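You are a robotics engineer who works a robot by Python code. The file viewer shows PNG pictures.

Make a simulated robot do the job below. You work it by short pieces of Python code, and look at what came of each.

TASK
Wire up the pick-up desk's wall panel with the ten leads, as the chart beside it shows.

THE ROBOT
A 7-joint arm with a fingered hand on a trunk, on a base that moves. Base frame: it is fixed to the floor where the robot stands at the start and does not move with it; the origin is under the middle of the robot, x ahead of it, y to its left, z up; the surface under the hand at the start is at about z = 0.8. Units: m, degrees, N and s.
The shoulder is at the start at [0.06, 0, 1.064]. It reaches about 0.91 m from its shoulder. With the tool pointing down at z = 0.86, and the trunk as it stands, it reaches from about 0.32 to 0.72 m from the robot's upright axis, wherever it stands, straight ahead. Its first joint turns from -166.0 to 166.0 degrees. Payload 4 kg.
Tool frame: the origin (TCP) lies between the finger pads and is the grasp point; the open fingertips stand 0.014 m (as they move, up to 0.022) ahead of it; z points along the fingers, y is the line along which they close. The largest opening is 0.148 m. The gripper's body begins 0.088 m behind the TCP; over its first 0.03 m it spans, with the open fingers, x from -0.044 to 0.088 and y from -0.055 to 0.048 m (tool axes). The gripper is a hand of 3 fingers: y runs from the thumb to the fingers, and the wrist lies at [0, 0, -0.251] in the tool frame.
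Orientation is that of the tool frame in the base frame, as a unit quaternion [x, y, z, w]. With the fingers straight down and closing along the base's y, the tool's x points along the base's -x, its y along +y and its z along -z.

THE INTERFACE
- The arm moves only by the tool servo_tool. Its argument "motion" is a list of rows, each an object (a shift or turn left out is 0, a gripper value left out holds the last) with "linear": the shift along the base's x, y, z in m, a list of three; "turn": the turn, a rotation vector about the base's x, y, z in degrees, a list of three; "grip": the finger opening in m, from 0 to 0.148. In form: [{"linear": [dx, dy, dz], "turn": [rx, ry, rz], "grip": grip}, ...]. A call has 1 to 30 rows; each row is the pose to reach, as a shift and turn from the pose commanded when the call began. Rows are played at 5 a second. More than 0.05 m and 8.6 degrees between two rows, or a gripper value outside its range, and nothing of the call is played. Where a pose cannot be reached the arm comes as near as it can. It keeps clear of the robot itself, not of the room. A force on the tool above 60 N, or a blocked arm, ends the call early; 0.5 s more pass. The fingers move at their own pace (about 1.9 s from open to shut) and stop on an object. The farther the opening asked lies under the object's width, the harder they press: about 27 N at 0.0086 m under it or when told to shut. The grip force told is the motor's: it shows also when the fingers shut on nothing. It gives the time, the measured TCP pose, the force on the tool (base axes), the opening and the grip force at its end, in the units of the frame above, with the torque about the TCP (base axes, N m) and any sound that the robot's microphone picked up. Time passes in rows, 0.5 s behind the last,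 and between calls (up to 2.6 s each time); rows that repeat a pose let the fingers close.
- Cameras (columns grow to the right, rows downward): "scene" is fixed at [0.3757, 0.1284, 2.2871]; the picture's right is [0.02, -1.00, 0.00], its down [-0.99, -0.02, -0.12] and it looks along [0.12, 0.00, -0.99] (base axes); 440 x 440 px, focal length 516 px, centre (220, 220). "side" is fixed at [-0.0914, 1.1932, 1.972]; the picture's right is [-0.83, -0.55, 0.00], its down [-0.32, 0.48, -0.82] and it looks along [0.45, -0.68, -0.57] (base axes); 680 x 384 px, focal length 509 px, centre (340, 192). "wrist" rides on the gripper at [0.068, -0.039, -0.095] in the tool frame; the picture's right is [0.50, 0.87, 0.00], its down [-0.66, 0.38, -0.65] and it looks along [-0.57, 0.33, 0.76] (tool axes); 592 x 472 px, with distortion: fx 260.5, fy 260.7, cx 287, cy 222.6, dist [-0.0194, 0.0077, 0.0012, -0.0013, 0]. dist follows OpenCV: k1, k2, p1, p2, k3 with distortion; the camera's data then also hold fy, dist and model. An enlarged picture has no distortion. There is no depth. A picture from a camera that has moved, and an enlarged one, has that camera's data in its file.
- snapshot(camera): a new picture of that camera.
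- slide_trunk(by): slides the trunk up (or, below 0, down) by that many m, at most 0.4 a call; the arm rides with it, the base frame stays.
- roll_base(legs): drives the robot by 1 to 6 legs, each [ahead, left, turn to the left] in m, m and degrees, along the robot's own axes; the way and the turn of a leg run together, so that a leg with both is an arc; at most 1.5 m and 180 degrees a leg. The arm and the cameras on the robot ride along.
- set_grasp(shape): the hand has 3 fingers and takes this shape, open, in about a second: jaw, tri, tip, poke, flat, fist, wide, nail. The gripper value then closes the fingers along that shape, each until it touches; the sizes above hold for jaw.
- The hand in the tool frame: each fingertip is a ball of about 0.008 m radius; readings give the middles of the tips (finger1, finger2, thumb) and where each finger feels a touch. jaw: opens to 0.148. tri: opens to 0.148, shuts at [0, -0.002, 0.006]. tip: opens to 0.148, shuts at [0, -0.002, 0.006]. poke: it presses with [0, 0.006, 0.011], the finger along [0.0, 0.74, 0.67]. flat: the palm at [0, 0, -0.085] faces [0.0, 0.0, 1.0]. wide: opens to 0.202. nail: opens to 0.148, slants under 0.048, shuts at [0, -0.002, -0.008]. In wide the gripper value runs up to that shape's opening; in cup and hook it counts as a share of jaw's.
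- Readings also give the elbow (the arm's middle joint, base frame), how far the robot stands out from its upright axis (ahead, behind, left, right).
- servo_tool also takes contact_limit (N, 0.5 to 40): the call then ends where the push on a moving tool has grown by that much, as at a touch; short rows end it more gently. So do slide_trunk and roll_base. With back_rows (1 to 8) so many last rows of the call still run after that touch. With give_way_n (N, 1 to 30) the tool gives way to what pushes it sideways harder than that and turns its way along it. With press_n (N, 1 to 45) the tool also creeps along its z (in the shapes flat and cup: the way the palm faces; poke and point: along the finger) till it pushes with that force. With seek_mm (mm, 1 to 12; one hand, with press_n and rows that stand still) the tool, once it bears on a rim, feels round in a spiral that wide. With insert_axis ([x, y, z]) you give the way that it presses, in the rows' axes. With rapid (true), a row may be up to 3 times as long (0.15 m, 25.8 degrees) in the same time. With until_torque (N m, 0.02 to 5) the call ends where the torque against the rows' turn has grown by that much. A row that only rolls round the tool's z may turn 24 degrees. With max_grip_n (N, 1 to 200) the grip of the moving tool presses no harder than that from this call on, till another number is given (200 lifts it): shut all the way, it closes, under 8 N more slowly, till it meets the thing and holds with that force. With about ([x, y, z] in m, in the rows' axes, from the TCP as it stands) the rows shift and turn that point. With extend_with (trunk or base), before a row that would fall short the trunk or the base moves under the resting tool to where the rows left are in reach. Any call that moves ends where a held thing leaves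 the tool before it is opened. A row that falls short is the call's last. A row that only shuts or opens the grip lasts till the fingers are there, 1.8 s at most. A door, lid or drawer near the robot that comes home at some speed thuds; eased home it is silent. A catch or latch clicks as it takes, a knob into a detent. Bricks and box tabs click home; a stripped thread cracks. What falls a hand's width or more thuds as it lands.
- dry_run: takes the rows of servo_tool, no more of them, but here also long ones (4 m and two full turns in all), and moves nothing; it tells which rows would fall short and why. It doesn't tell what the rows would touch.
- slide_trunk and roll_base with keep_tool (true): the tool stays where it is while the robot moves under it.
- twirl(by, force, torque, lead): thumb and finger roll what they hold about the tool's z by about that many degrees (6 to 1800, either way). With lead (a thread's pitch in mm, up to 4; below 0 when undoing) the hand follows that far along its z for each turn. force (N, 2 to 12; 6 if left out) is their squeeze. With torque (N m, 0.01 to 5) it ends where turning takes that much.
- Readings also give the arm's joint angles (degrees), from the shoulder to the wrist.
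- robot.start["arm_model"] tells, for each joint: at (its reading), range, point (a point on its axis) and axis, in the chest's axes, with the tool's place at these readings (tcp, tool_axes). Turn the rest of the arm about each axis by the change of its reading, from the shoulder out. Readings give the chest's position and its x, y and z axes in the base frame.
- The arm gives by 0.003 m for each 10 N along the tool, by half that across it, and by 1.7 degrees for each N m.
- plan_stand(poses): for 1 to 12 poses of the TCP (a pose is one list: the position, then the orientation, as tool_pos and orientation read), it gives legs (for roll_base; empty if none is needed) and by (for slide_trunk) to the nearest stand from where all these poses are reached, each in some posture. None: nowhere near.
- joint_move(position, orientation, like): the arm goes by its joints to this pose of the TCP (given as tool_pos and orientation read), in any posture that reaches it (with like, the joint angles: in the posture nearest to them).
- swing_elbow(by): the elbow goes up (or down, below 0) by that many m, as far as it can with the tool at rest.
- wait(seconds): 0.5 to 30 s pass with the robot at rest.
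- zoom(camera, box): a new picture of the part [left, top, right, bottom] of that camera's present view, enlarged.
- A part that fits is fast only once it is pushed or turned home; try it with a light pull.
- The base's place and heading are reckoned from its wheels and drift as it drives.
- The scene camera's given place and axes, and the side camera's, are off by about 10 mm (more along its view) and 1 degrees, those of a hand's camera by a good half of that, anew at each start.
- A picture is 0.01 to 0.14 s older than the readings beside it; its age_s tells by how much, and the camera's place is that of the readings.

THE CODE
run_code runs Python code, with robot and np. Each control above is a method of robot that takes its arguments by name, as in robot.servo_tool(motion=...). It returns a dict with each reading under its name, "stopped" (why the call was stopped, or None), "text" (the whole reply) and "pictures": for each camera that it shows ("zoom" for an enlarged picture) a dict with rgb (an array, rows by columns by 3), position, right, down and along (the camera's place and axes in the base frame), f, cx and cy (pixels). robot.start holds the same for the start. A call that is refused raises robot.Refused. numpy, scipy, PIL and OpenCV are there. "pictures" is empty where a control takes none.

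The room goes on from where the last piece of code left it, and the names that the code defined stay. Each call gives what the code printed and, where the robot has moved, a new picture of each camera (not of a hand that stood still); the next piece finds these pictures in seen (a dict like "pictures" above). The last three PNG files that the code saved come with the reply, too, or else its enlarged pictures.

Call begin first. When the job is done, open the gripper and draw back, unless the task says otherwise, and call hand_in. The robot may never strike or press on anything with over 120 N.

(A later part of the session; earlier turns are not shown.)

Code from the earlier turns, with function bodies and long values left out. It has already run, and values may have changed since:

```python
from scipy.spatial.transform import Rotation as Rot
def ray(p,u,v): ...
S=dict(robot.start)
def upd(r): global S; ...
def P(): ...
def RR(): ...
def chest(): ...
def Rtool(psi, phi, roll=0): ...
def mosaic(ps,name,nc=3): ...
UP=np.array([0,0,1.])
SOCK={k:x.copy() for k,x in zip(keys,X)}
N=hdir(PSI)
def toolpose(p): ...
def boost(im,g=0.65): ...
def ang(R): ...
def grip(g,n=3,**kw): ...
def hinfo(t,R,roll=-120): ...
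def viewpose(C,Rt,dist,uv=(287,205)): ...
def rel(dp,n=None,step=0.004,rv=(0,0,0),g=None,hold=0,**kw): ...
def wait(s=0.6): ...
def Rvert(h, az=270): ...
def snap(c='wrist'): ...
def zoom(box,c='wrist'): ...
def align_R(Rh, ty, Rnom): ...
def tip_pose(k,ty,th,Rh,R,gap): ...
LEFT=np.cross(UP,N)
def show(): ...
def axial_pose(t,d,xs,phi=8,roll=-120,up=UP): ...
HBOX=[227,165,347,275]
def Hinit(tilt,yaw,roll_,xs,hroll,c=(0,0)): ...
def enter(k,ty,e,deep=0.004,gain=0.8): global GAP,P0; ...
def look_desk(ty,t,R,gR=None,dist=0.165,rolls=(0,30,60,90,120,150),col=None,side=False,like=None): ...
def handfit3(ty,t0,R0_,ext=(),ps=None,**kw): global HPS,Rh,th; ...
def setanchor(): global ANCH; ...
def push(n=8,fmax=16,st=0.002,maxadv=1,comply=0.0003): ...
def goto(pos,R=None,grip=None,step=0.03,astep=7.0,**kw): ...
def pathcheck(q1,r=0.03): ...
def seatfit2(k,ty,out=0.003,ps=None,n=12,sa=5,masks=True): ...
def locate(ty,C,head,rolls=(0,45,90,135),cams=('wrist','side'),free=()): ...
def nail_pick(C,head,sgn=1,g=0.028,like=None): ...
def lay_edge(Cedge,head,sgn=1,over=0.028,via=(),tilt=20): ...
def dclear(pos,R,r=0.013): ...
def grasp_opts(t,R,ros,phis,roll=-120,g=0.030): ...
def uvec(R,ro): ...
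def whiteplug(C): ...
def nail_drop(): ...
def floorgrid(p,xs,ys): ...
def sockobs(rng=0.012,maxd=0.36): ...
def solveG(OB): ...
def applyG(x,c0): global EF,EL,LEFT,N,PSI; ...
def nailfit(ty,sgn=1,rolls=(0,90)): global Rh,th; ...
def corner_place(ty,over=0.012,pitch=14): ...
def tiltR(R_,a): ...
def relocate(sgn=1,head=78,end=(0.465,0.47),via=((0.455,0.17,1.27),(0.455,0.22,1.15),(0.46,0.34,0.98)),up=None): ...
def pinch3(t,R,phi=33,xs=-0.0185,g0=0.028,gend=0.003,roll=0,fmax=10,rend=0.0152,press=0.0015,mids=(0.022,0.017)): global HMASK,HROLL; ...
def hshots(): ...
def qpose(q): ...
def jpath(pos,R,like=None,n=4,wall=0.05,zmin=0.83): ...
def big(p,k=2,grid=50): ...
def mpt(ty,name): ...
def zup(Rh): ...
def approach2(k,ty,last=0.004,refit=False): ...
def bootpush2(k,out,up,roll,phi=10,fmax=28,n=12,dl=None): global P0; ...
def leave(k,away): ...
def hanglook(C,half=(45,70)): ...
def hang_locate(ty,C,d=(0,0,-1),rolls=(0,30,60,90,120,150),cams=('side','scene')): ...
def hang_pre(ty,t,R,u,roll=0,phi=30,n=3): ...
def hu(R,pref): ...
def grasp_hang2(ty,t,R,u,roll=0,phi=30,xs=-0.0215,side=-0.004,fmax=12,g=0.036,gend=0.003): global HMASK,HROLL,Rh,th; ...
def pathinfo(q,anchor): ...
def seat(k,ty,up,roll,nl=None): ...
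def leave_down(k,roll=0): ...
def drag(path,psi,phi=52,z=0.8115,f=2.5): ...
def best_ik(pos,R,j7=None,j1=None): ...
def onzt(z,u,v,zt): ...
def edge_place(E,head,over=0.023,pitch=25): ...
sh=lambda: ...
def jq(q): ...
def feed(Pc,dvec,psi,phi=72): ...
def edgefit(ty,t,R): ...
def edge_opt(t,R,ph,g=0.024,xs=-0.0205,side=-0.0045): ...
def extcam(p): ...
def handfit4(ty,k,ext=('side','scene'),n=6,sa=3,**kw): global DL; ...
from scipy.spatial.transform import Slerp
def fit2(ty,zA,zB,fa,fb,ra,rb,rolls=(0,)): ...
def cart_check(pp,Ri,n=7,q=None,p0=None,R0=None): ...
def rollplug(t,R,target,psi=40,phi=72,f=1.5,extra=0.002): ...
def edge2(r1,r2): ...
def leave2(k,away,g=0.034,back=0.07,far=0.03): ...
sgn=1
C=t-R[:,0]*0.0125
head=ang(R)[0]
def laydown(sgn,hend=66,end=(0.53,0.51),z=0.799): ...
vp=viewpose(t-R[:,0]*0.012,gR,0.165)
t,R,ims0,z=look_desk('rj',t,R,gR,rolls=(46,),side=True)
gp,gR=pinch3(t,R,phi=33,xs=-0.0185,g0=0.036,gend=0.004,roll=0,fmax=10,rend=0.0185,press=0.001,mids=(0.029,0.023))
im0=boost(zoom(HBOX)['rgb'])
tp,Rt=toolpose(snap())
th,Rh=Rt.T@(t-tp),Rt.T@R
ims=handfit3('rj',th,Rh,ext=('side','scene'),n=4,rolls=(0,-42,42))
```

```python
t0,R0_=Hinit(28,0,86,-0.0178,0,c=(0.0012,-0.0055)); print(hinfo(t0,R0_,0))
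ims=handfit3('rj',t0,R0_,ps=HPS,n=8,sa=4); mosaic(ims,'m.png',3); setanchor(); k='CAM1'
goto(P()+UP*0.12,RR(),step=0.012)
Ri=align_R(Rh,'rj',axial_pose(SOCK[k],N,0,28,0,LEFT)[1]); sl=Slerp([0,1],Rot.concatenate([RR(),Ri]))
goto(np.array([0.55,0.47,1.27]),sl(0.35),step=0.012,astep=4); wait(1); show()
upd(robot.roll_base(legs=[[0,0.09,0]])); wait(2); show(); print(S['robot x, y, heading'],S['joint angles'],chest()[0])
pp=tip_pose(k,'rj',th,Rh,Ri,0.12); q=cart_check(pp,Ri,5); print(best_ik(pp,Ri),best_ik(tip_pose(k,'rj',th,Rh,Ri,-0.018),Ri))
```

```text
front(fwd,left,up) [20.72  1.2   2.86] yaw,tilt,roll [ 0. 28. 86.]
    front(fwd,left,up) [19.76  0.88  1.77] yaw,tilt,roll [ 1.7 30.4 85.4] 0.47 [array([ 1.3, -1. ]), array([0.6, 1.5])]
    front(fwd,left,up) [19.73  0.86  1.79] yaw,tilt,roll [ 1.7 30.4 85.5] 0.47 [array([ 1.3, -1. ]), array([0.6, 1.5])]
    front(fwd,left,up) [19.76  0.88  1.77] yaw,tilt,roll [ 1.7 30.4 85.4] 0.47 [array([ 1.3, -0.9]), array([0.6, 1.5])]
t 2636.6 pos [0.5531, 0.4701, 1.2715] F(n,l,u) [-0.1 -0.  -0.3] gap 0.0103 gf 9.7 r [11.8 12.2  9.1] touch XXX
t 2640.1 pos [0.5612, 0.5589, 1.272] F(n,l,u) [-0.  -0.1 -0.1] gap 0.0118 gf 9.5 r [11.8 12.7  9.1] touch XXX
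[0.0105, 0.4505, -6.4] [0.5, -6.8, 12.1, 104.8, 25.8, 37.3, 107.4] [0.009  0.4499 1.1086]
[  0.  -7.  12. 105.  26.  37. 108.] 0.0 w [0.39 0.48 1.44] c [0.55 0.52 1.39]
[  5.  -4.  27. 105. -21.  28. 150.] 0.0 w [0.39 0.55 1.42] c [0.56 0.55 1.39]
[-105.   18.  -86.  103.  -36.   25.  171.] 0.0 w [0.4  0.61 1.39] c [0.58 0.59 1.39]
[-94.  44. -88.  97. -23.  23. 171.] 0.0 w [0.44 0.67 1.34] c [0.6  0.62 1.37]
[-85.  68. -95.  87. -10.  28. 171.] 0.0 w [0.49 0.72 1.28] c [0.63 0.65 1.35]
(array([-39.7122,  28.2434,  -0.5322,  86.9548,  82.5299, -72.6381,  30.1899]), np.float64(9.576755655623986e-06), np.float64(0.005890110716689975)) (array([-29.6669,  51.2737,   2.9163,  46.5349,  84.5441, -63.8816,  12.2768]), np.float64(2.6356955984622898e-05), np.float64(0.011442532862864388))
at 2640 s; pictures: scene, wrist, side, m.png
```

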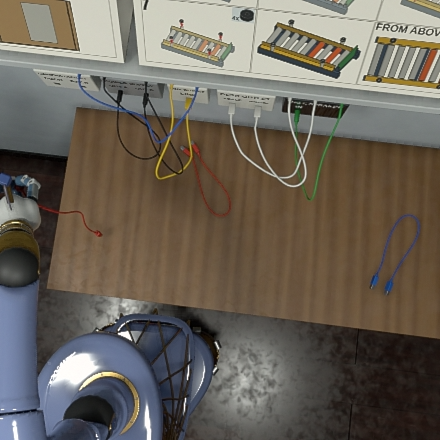

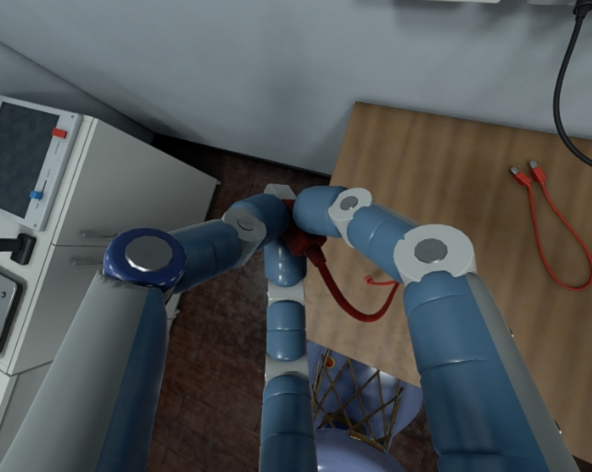

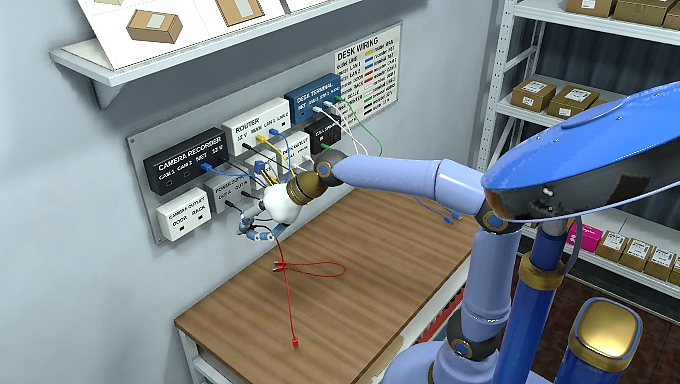

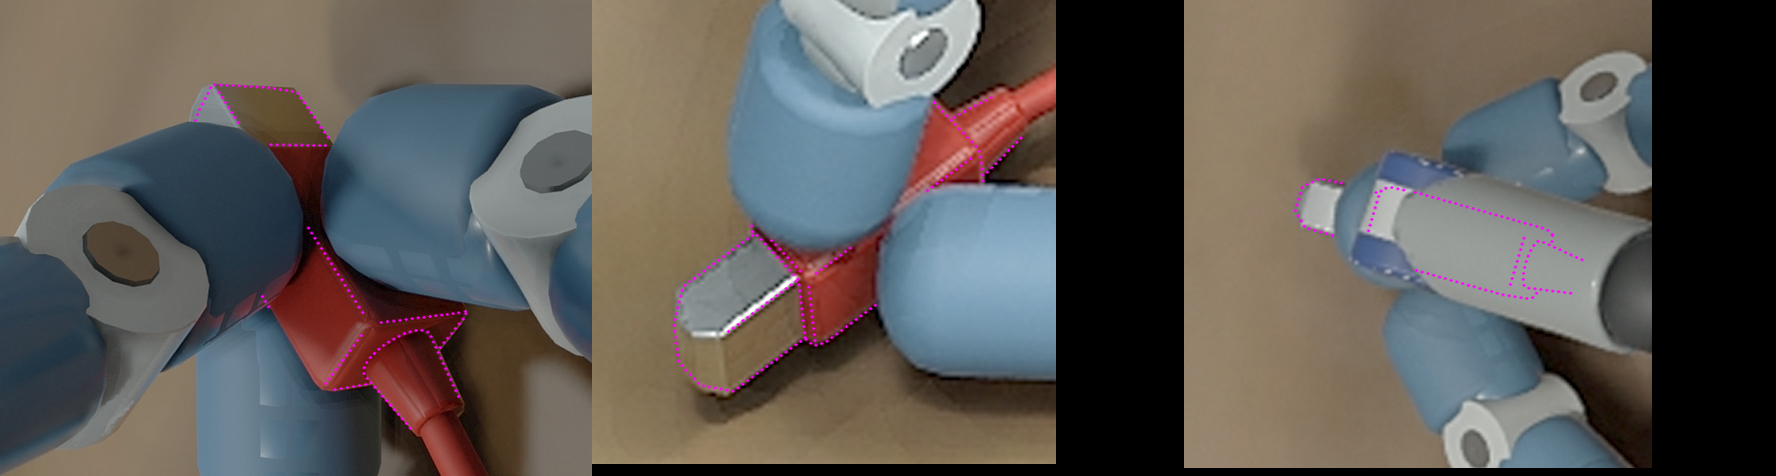

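```python
q,e,a_=best_ik(pp,Ri); print(pathcheck(q),pathinfo(q,pp)[1]); jpath(pp,Ri,like=q,n=5); wait(2); show()
OB=sockobs(0.012,0.42); goto(tip_pose(k,'rj',th,Rh,Ri,0.075),Ri,step=0.006); OB+=sockobs(0.012,0.42)
```

```text
(0.092, 1.226) [[0.56, 0.56, 1.27], [0.63, 0.59, 1.31], [0.68, 0.6, 1.34], [0.71, 0.6, 1.35], [0.73, 0.58, 1.34], [0.72, 0.57, 1.31], [0.68, 0.56, 1.28]]
jpath [-37.6, 28.3, 2.4, 86.9, 81.4, -73.8, 30.1] 0.092 1.226
t 2650.4 pos [0.6844, 0.5601, 1.2809] F(n,l,u) [ 0.1 -0.1 -0.2] gap 0.0122 gf 9.5 r [11.8 12.7  8.2] touch XXX
[('DOOR', np.float64(-1.5), np.float64(-1.7)), ('RACK', np.float64(-1.7), np.float64(-1.4)), ('CAM1', np.float64(-1.2), np.float64(-0.7)), ('CAM2', np.float64(-1.5), np.float64(-0.6))]
[('CAM1', np.float64(-1.8), np.float64(-0.5)), ('CAM2', np.float64(-2.1), np.float64(-0.5))]
at 2654 s; pictures: scene, wrist, side, 3583_zoom.png, 3584_zoom.png, 3585_zoom.png
```

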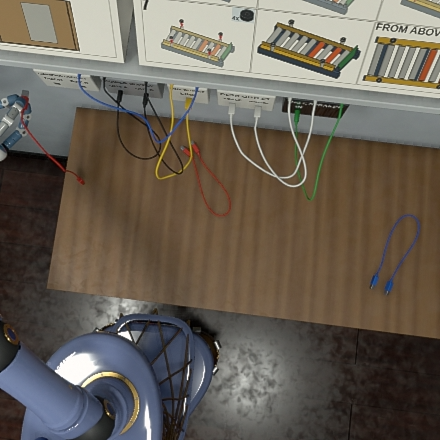

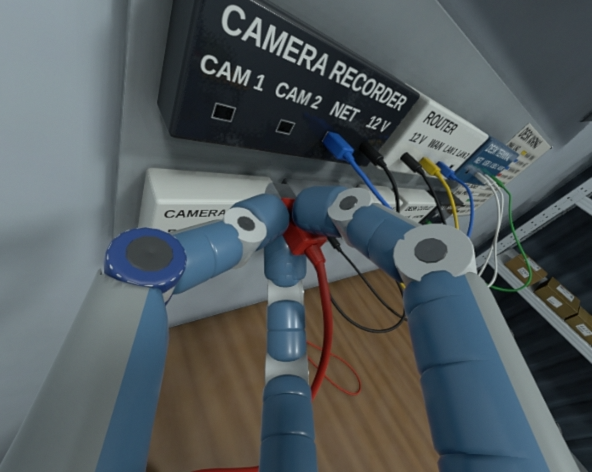

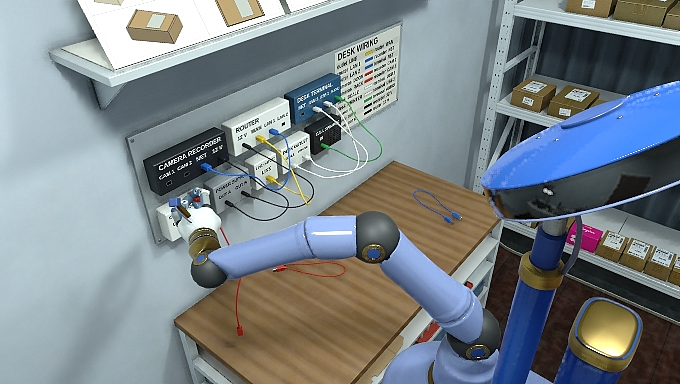

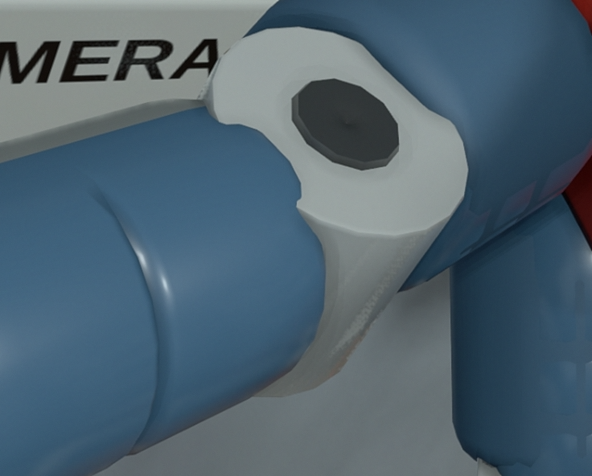

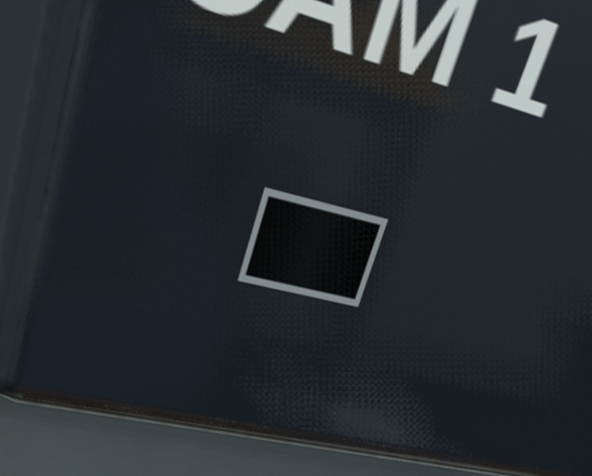

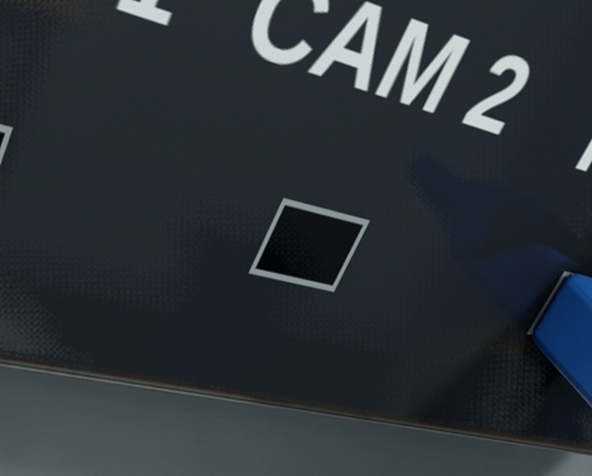

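```python
import inspect
r=handfit4('rj',k,ext=('side',))
show()
```

```text
DL [1.1 1.3 0.2] ['CAM1', 'CAM2']
    front(fwd,left,up) [20.24  0.46  0.86] yaw,tilt,roll [-2.  31.  92.4] 0.51 [array([-0.3,  0.3])]
    front(fwd,left,up) [20.28  0.45  1.04] yaw,tilt,roll [-2.5 31.7 92.4] 0.5 [array([ 0.2, -0.1])]
    front(fwd,left,up) [18.98 -0.29  1.63] yaw,tilt,roll [-1.4 31.  90.4] 0.48 [array([ 0.2, -0. ])]
t 2653.8 pos [0.729, 0.5536, 1.2808] F(n,l,u) [-0.1  0.1 -0.2] gap 0.0122 gf 10.6 r [11.9 12.7  8.2] touch XXX
at 2655 s; pictures: 3591_zoom.png, 3592_zoom.png, 3594_zoom.png
```

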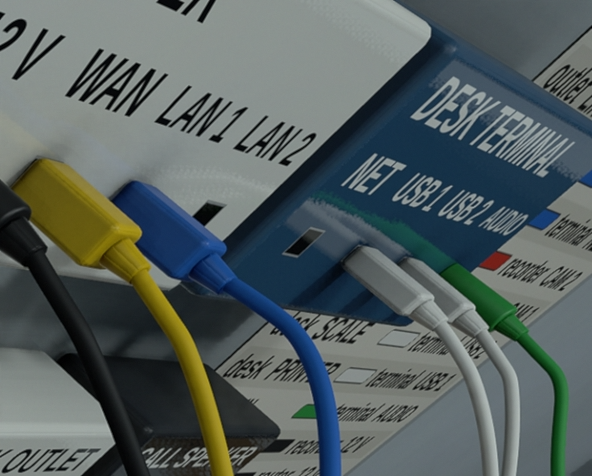

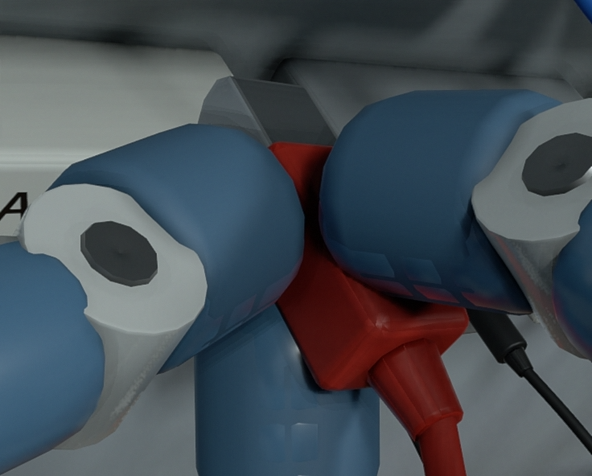

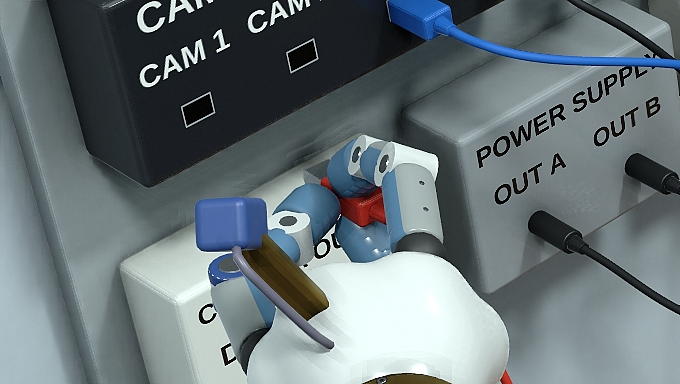

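```python
mosaic(r,'a.png',2)
```

```text
at 2655 s; pictures: a.png
```

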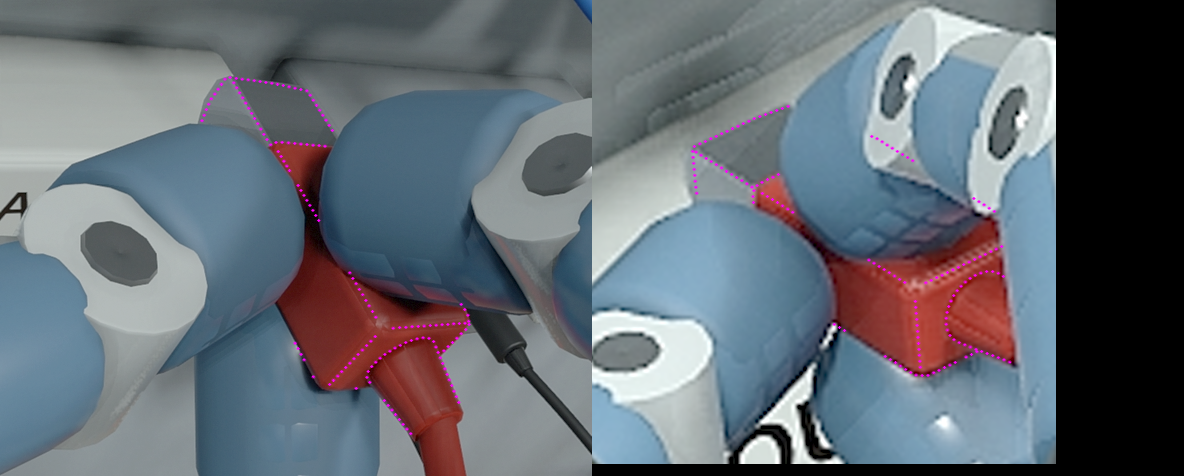

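```python
setanchor()
Ri=align_R(Rh,'rj',RR()); pp=tip_pose(k,'rj',th,Rh,Ri,0.05)
print(pp,P(),np.degrees((Ri*RR().inv()).as_rotvec()))
goto(pp,Ri,step=0.01,astep=3,contact_limit=4); wait(0.6)
r=handfit4('rj',k,ext=('side',)); show(); mosaic(r,'a.png',2)
```

```text
[0.7542 0.5521 1.2804] [0.729  0.5536 1.2808] [-4.5025  3.9683 -0.7518]
DL [1.  0.9 0.4] ['CAM1', 'CAM2']
    front(fwd,left,up) [19.76  0.17  1.12] yaw,tilt,roll [-1.9 30.8 93.3] 0.5 [array([-0.5,  0.4])]
    front(fwd,left,up) [19.74  0.16  1.13] yaw,tilt,roll [-1.9 30.8 93.3] 0.5 [array([-0.5,  0.4])]
    front(fwd,left,up) [19.91  0.29  1.04] yaw,tilt,roll [-2.  30.7 93.2] 0.5 [array([-0.4,  0.4])]
t 2657.4 pos [0.7547, 0.5518, 1.2791] F(n,l,u) [ 0.   0.2 -0.1] gap 0.0124 gf 10.2 r [11.9 12.7  8.2] touch XXX
at 2658 s; pictures: scene, wrist, side, a.png
```

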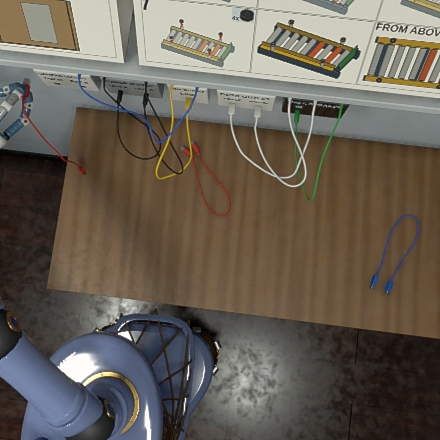

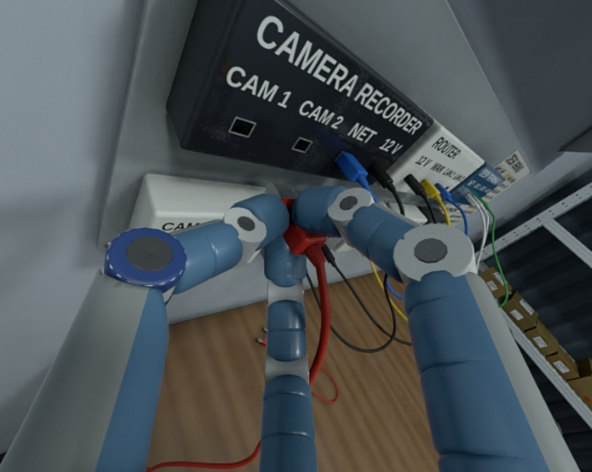

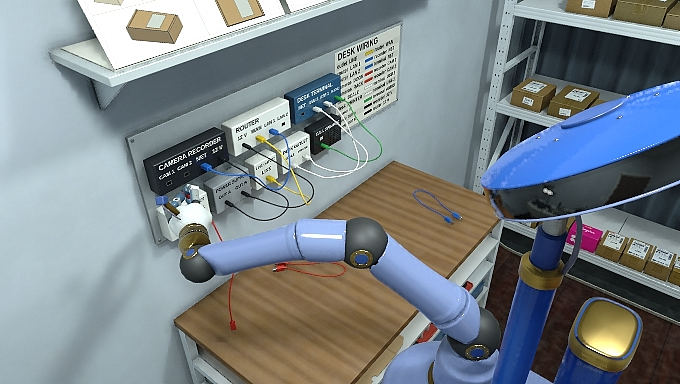

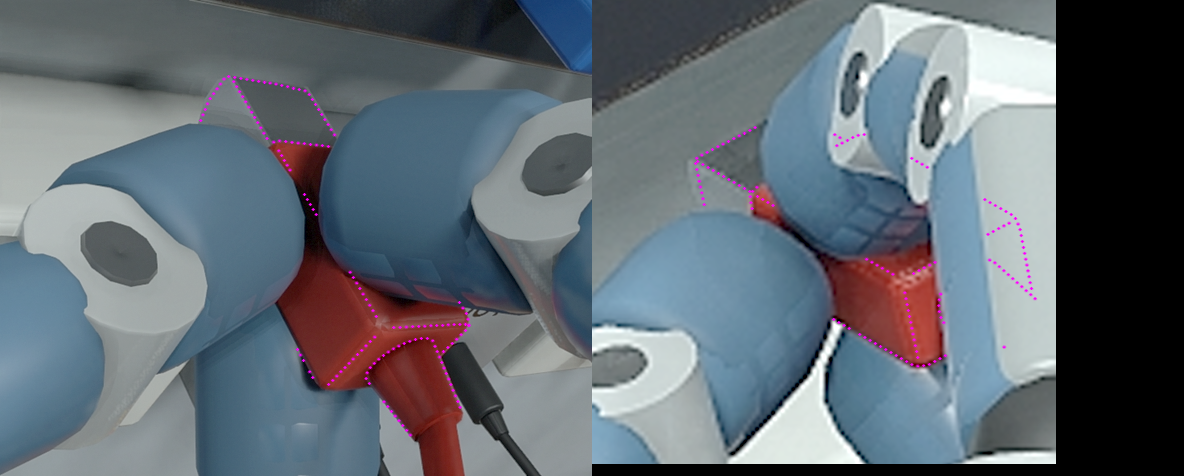

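```python
setanchor()
e,ims=approach2(k,'rj',last=0.005); show(); mosaic(ims,'a.png',2)
```

```text
CAM1: cam [ 0.7  1.2 -0. ] ['CAM2'] 1.95 | err n,l,u [15.24 -0.58 -0.46] | plug ypr [ 0.3 -0.3 -0. ] | fit 0.00 front(fwd,left,up) [19.76  0.17  1.12] yaw,tilt,roll [-1.9 30.8 93.3] gap 0.0124
CAM1: cam [ 0.9  1.3 -0.6] [] 1.37 | err n,l,u [ 4.13 -0.33 -0.36] | plug ypr [-0.2 -0.1 -0. ] | fit 0.00 front(fwd,left,up) [19.76  0.17  1.12] yaw,tilt,roll [-1.9 30.8 93.3] gap 0.0124
t 2664.1 pos [0.7991, 0.5464, 1.2797] F(n,l,u) [ 0.1  0.3 -0.1] gap 0.0124 gf 10.2 r [11.9 12.7  8.2] touch XXX
at 2664 s; pictures: scene, wrist, side, a.png
```

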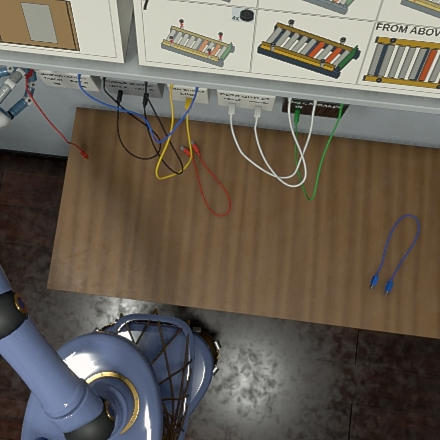

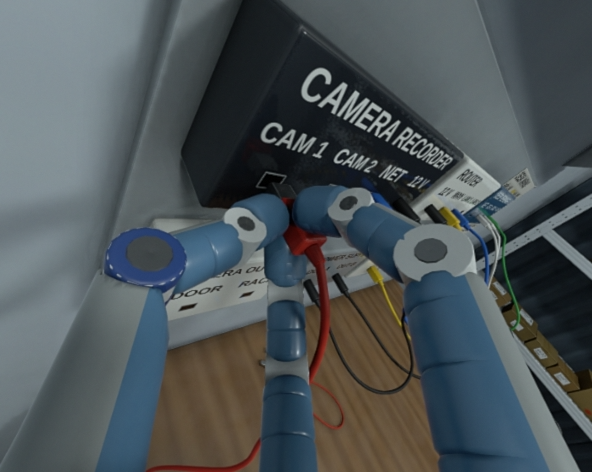

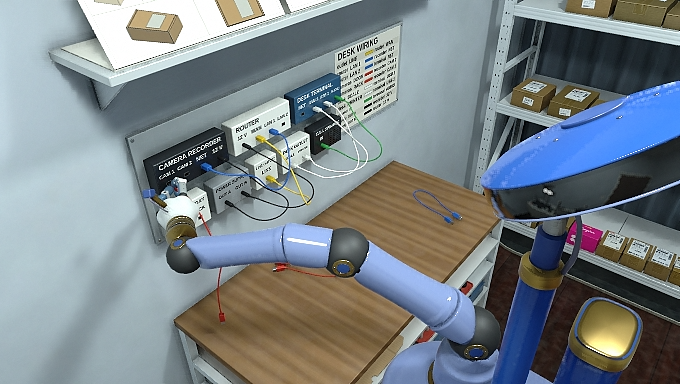

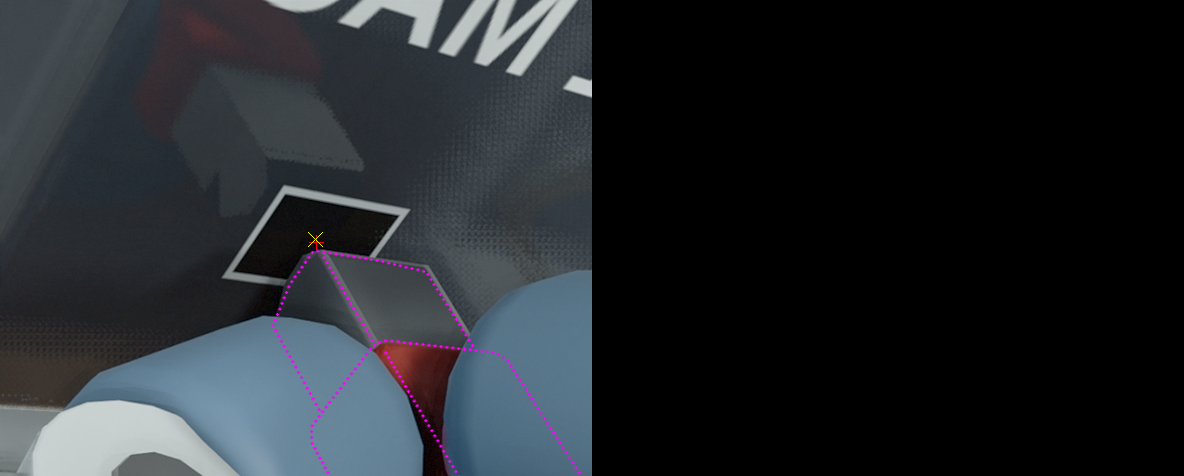

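```python
ok=enter(k,'rj',e)
z=zoom(HBOX); mosaic([z],'a.png',1)
```

```text
t 2668.1 pos [0.8051, 0.5445, 1.2803] F(n,l,u) [-2.1  0.6 -0.4] gap 0.0116 gf 9.6 r [11.9 12.7  8.2] touch XXX
adv 2.2
at 2668 s; pictures: scene, wrist, side, a.png
```

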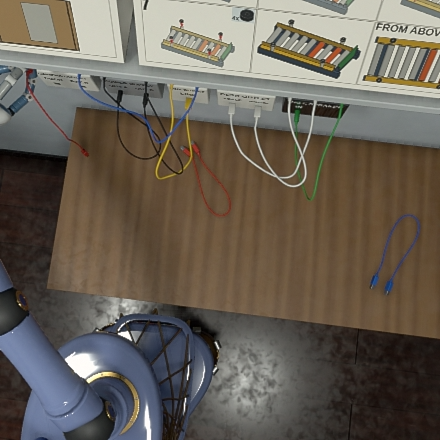

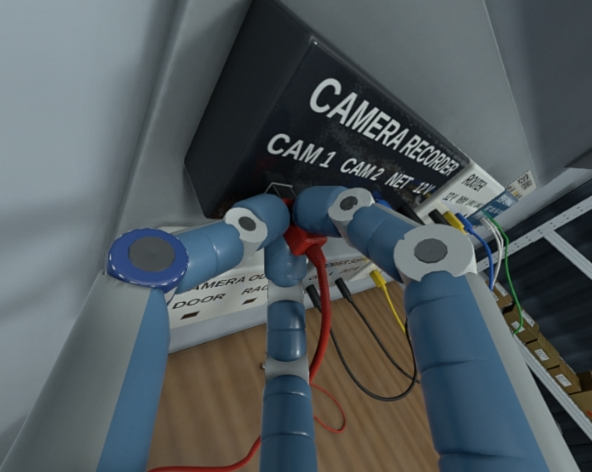

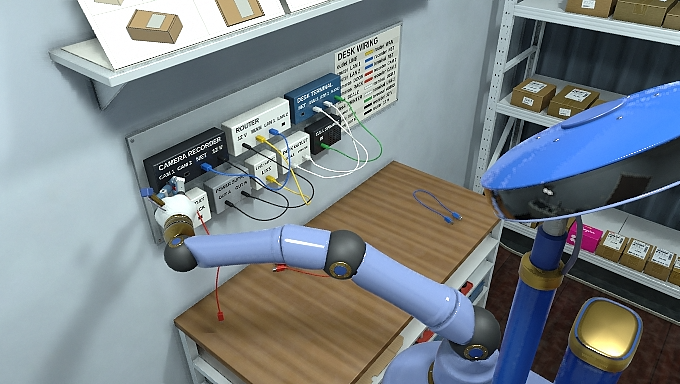

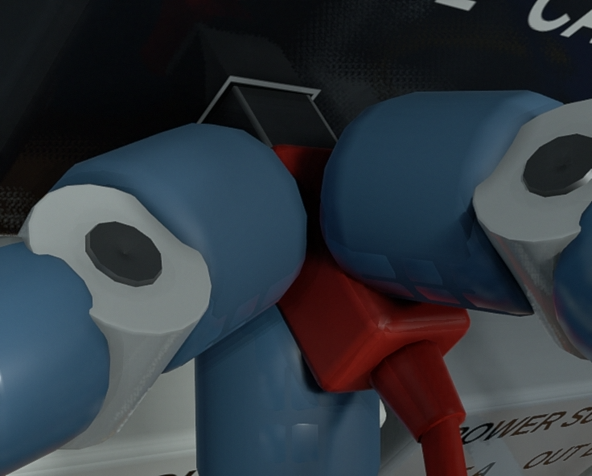

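```python
got=push(10,fmax=14.5,maxadv=0.017); print(got); show()
z=zoom(HBOX); mosaic([z],'a.png',1)
```

```text
adv 4.4 [-3.2  1.2 -0.6] gap 0.0116  
    adv 7.1 [-3.3  0.5 -0.4] gap 0.0116  
    adv 7.6 [-4.2  0.8 -0.2] gap 0.0116  
    adv 9.2 [-6.9  0.5 -0. ] gap 0.0116  
    adv 8.6 [-8.4  1.2 -0.7] gap 0.0116  
    adv 11.7 [-9.4  0.7 -0.6] gap 0.0121  
    adv 13.5 [-10.6   0.8  -0.7] gap 0.0116  
    adv 16.2 [-12.    0.6  -0.4] gap 0.0121  
    adv 17.9 [-12.4   1.5  -0.5] gap 0.0117  
False
t 2679.8 pos [0.8211, 0.5458, 1.2806] F(n,l,u) [-12.4   1.5  -0.5] gap 0.0117 gf 10.1 r [12.6 12.7  4.3] touch XXX
at 2680 s; pictures: scene, wrist, side, a.png
```

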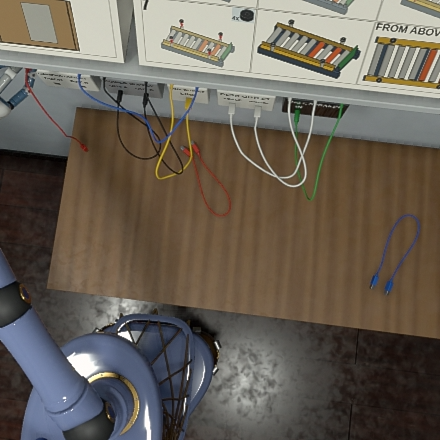

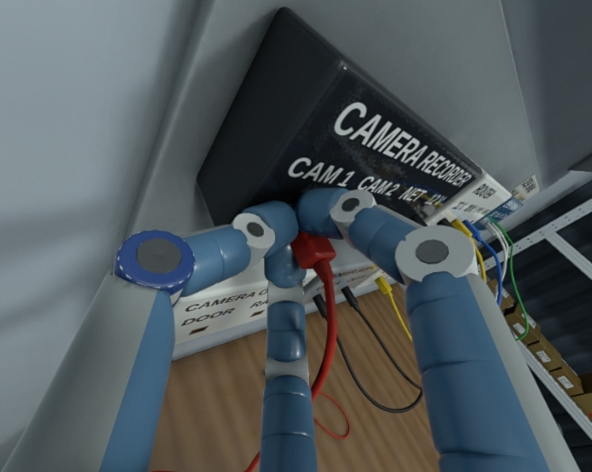

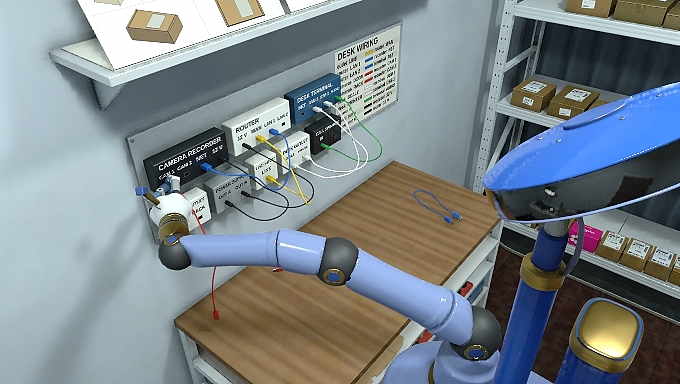

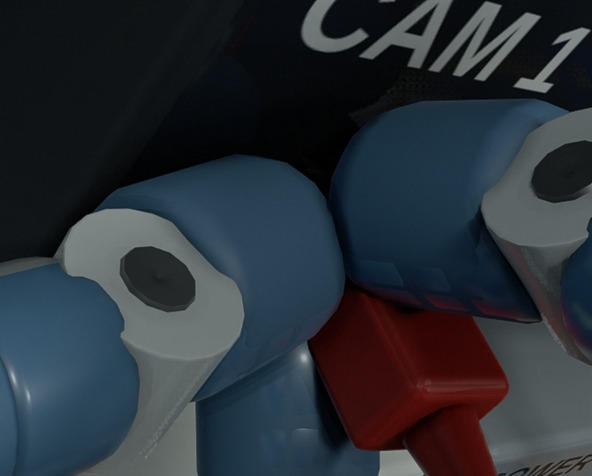

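```python
rel(-N*0.005,step=0.0015,hold=1); wait(0.5); show(); grip(0.034,4,max_grip_n=200); show()
gp,gR=axial_pose(SOCK[k],N,-0.042,12,0,LEFT)
print(gp,P(),np.degrees((gR*RR().inv()).as_rotvec()))
rel(-N*0.012,step=0.003,contact_limit=3); show()
```

```text
t 2681.8 pos [0.8186, 0.5452, 1.28] F(n,l,u) [-2.9  0.8  1.5] gap 0.0115 gf 10.4 r [12.6 11.7  6.2] touch XXX
t 2683.9 pos [0.8127, 0.5442, 1.281] F(n,l,u) [-9.5 -2.3 -0.3] gap 0.0335 gf 0.0 r [25.8 24.  19.9] touch --X
[0.7868 0.5389 1.2797] [0.8127 0.5442 1.281 ] [ 2.3696 -1.5697 19.0286]
t 2685.7 pos [0.8012, 0.5441, 1.2818] F(n,l,u) [-9.1 -3.1  0.6] gap 0.0355 gf 0.1 r [25.8 24.  30.1] touch --X
  stopped: stopped in row 5: the force on the tool changed by as much as was aske
at 2686 s; pictures: scene, wrist, side
```

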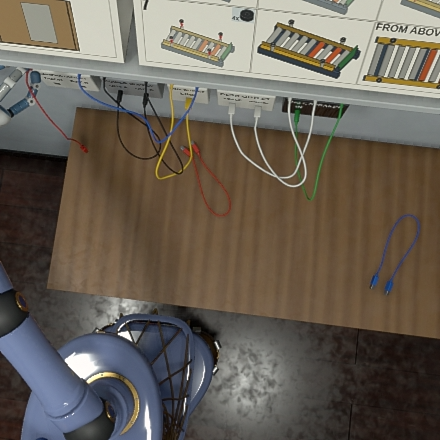

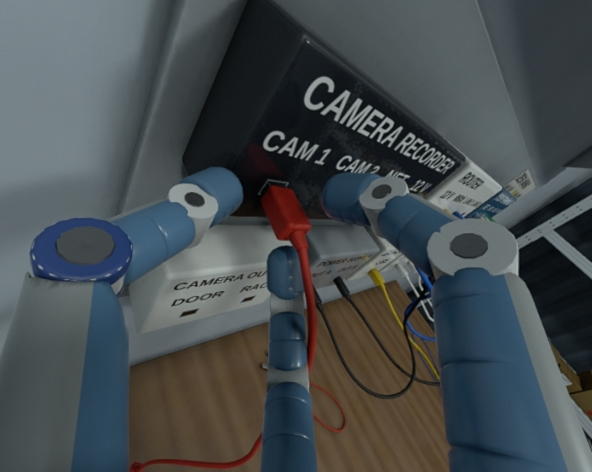

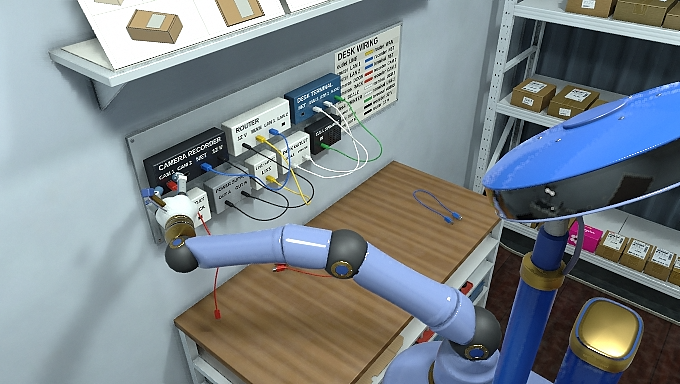

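```python
rel(-N*0.014,step=0.003); wait(0.6); show(); print(S['text'][:900])
```

```text
t 2689.6 pos [0.793, 0.549, 1.2789] F(n,l,u) [ 0.2 -0.3  0.3] gap 0.0334 gf 0.1 r [25.8 24.  24.5] touch ---
time: 2689.6
tool_pos: [0.793, 0.549, 1.2789]
orientation: [0.675, -0.218, 0.659, 0.25]
contact_force: [0.2, 0.6, 0.1]
mean force: [0.15, -0.37, 0.28]
torque: [-0.02, 0.01, 0.02]
finger_gap: 0.0334
gripper_force: 0.1
shape: jaw
fingertips: [[0.0221, 0.0133, 0.0059], [-0.021, 0.0117, 0.0047], [0.0003, -0.0245, 0.0054]]
joint angles: [-32.5, 45.7, 0.4, 57.4, 84.1, -66.0, 11.3]
elbow: [0.3098, 0.5613, 1.3182]
trunk travel left (down, up): [-0.545, 0.045]
robot x, y, heading: [0.0105, 0.4505, -6.4]
stands out: [0.797, 0.348, 0.378, 0.324]
chest position: [0.0091, 0.4498, 1.1093]
chest axes: [[0.9939, -0.1101, -0.0001], [0.1101, 0.9939, -0.0002], [0.0001, 0.0002, 1.0]]
at 2690 s; pictures: scene, wrist, side
```

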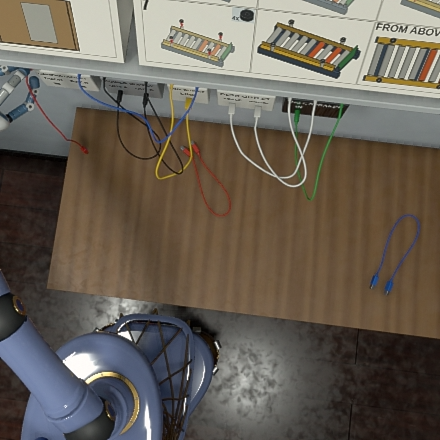

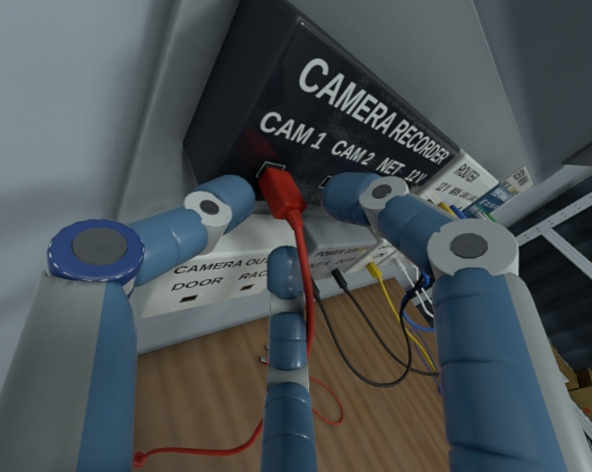

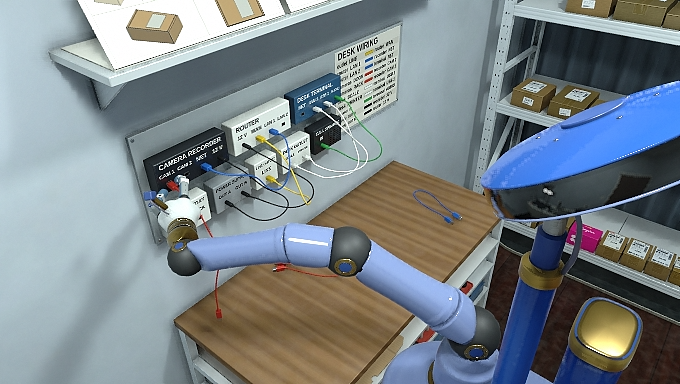

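```python
goto(gp,gR,step=0.004,astep=4,contact_limit=3); wait(0.6); show()
t,R,ims=seatfit2(k,'rj'); mosaic(ims,'a.png',2)
```

```text
t 2691.7 pos [0.7864, 0.5379, 1.2797] F(n,l,u) [0.2 0.2 0.1] gap 0.0329 gf 0.0 r [25.8 25.  24.5] touch ---
cam [1.4 2.4 0.6] ['CAM1'] 0.87
CAM1: out 3.3 mm, ypr [-1.9  1.8 -0.2], score 0.43 [array([-0. , -0.2]), array([ 0.1, -0. ])]
CAM1: out 3.0 mm, ypr [-0.9  3.  -0.3], score 0.42 [array([-0.1, -0.1]), array([ 0., -0.])]
at 2692 s; pictures: scene, wrist, side, a.png
```

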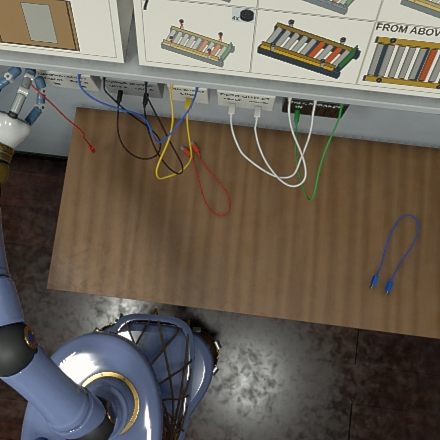

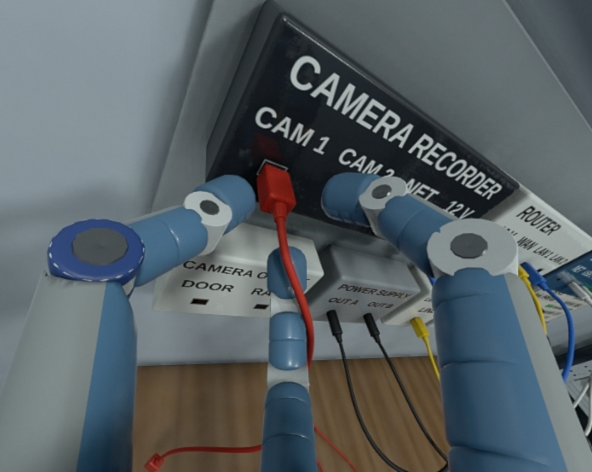

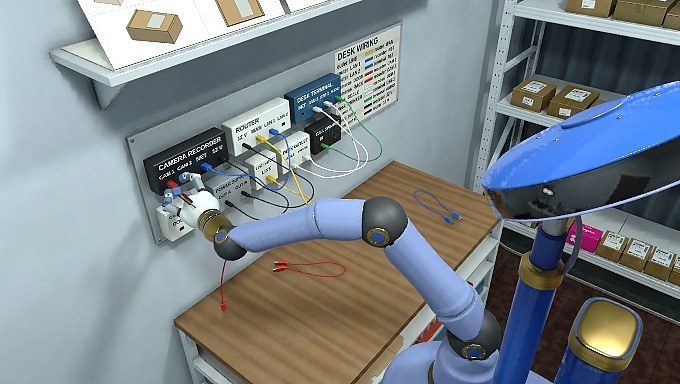

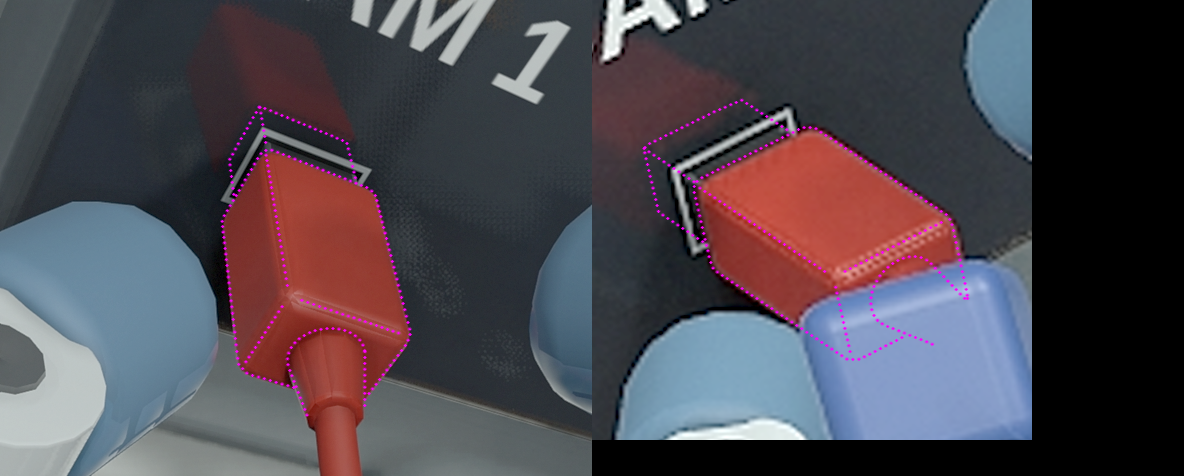

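```python
got=bootpush2(k,0.0032,LEFT,0); print(got); show()
```

```text
t 2699.3 pos [0.7912, 0.5357, 1.2781] F(n,l,u) [-1.6  1.7  0. ] gap 0.0106 gf 4.9 r [10.2 10.9 12. ] touch XXX
    adv 0.3 [-5.   1.4  0.2] gap 0.0107  
    adv 1.2 [-7.8  0.7  0.1] gap 0.0107  
    adv 1.4 [-11.   -0.2  -0.3] gap 0.0106  
    adv 1.0 [-15.4  -0.1   0. ] gap 0.0107  
    adv 1.2 [-17.7   0.2   0.2] gap 0.0107  
    adv 4.4 [-15.5   0.3  -0. ] gap 0.011 SNAP 
    adv 4.5 [-20.2   0.9  -0.8] gap 0.0111  
True
t 2707.8 pos [0.796, 0.5377, 1.2806] F(n,l,u) [-20.2   0.9  -0.8] gap 0.0111 gf 8.2 r [11.  11.9  9.1] touch XXX
at 2708 s; pictures: scene, wrist, side, 3660_zoom.png, 3661_zoom.png
```

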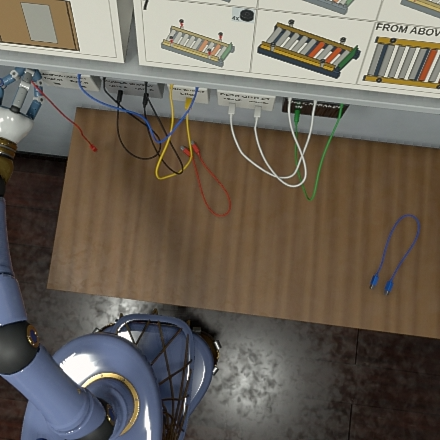

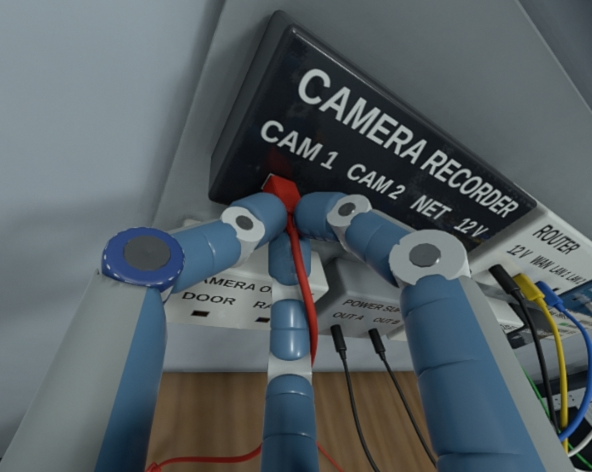

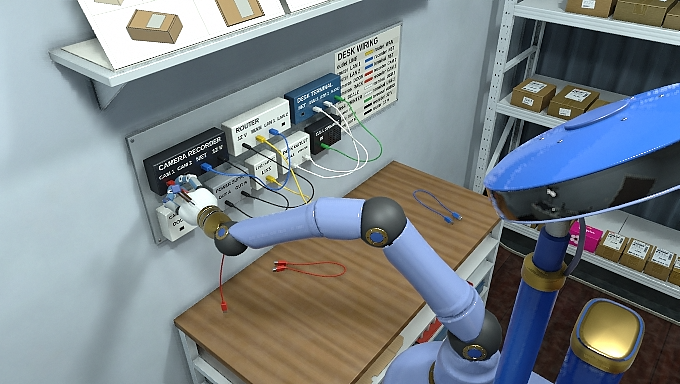

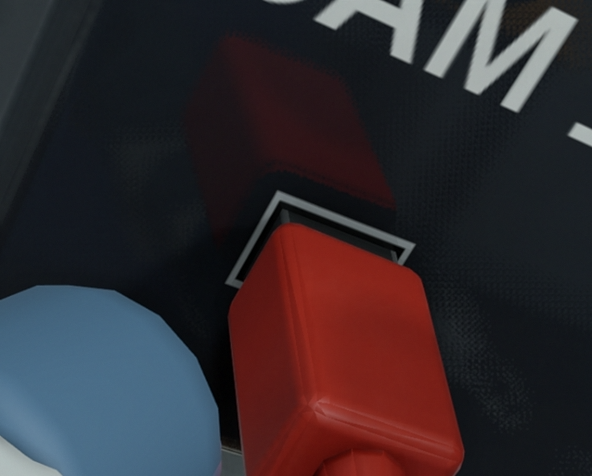

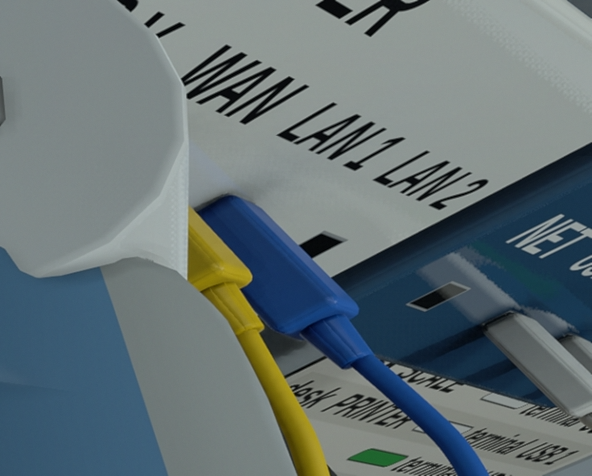

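```python
leave2('CAM1',LEFT)
```

```text
t 2711.3 pos [0.7961, 0.5372, 1.2791] F(n,l,u) [-0.2  0.2 -0.1] gap 0.0336 gf 0.0 r [25.5 25.1 25.8] touch ---
t 2719.2 pos [0.7119, 0.6185, 1.2778] F(n,l,u) [ 0.1  0.1 -0.1] gap 0.0332 gf 0.2 r [25.5 25.1 25.8] touch ---
clear
at 2719 s; pictures: scene, wrist, side
```

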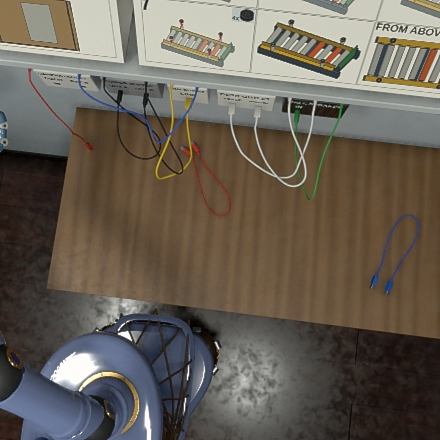

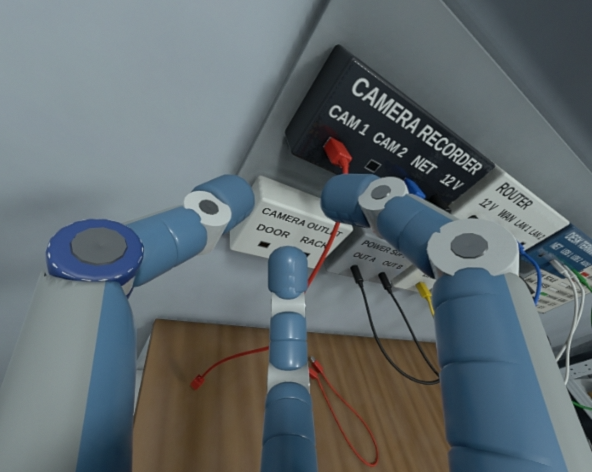

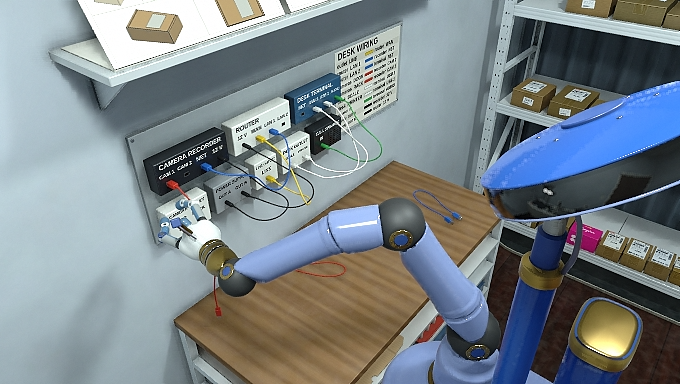

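```python
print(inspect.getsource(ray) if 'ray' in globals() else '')
rel(-N*0.08,step=0.015,contact_limit=4); wait(2)
ps_=snap('side'); pc_=snap('scene')
a=upd(robot.zoom(camera='side',box=[170,260,270,340])) if False else None
za=zoom([168,265,268,340],'side'); zb=zoom([55,110,125,180],'scene')
mosaic([za,zb],'a.png',2)
```

```text
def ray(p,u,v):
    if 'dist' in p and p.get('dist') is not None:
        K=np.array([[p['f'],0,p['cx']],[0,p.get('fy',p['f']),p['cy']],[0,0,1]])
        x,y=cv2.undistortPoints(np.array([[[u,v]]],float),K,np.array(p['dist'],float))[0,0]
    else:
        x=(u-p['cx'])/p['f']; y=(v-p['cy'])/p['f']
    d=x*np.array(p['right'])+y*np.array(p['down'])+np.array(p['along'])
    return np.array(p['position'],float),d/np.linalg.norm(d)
at 2725 s; pictures: scene, wrist, side, a.png
```

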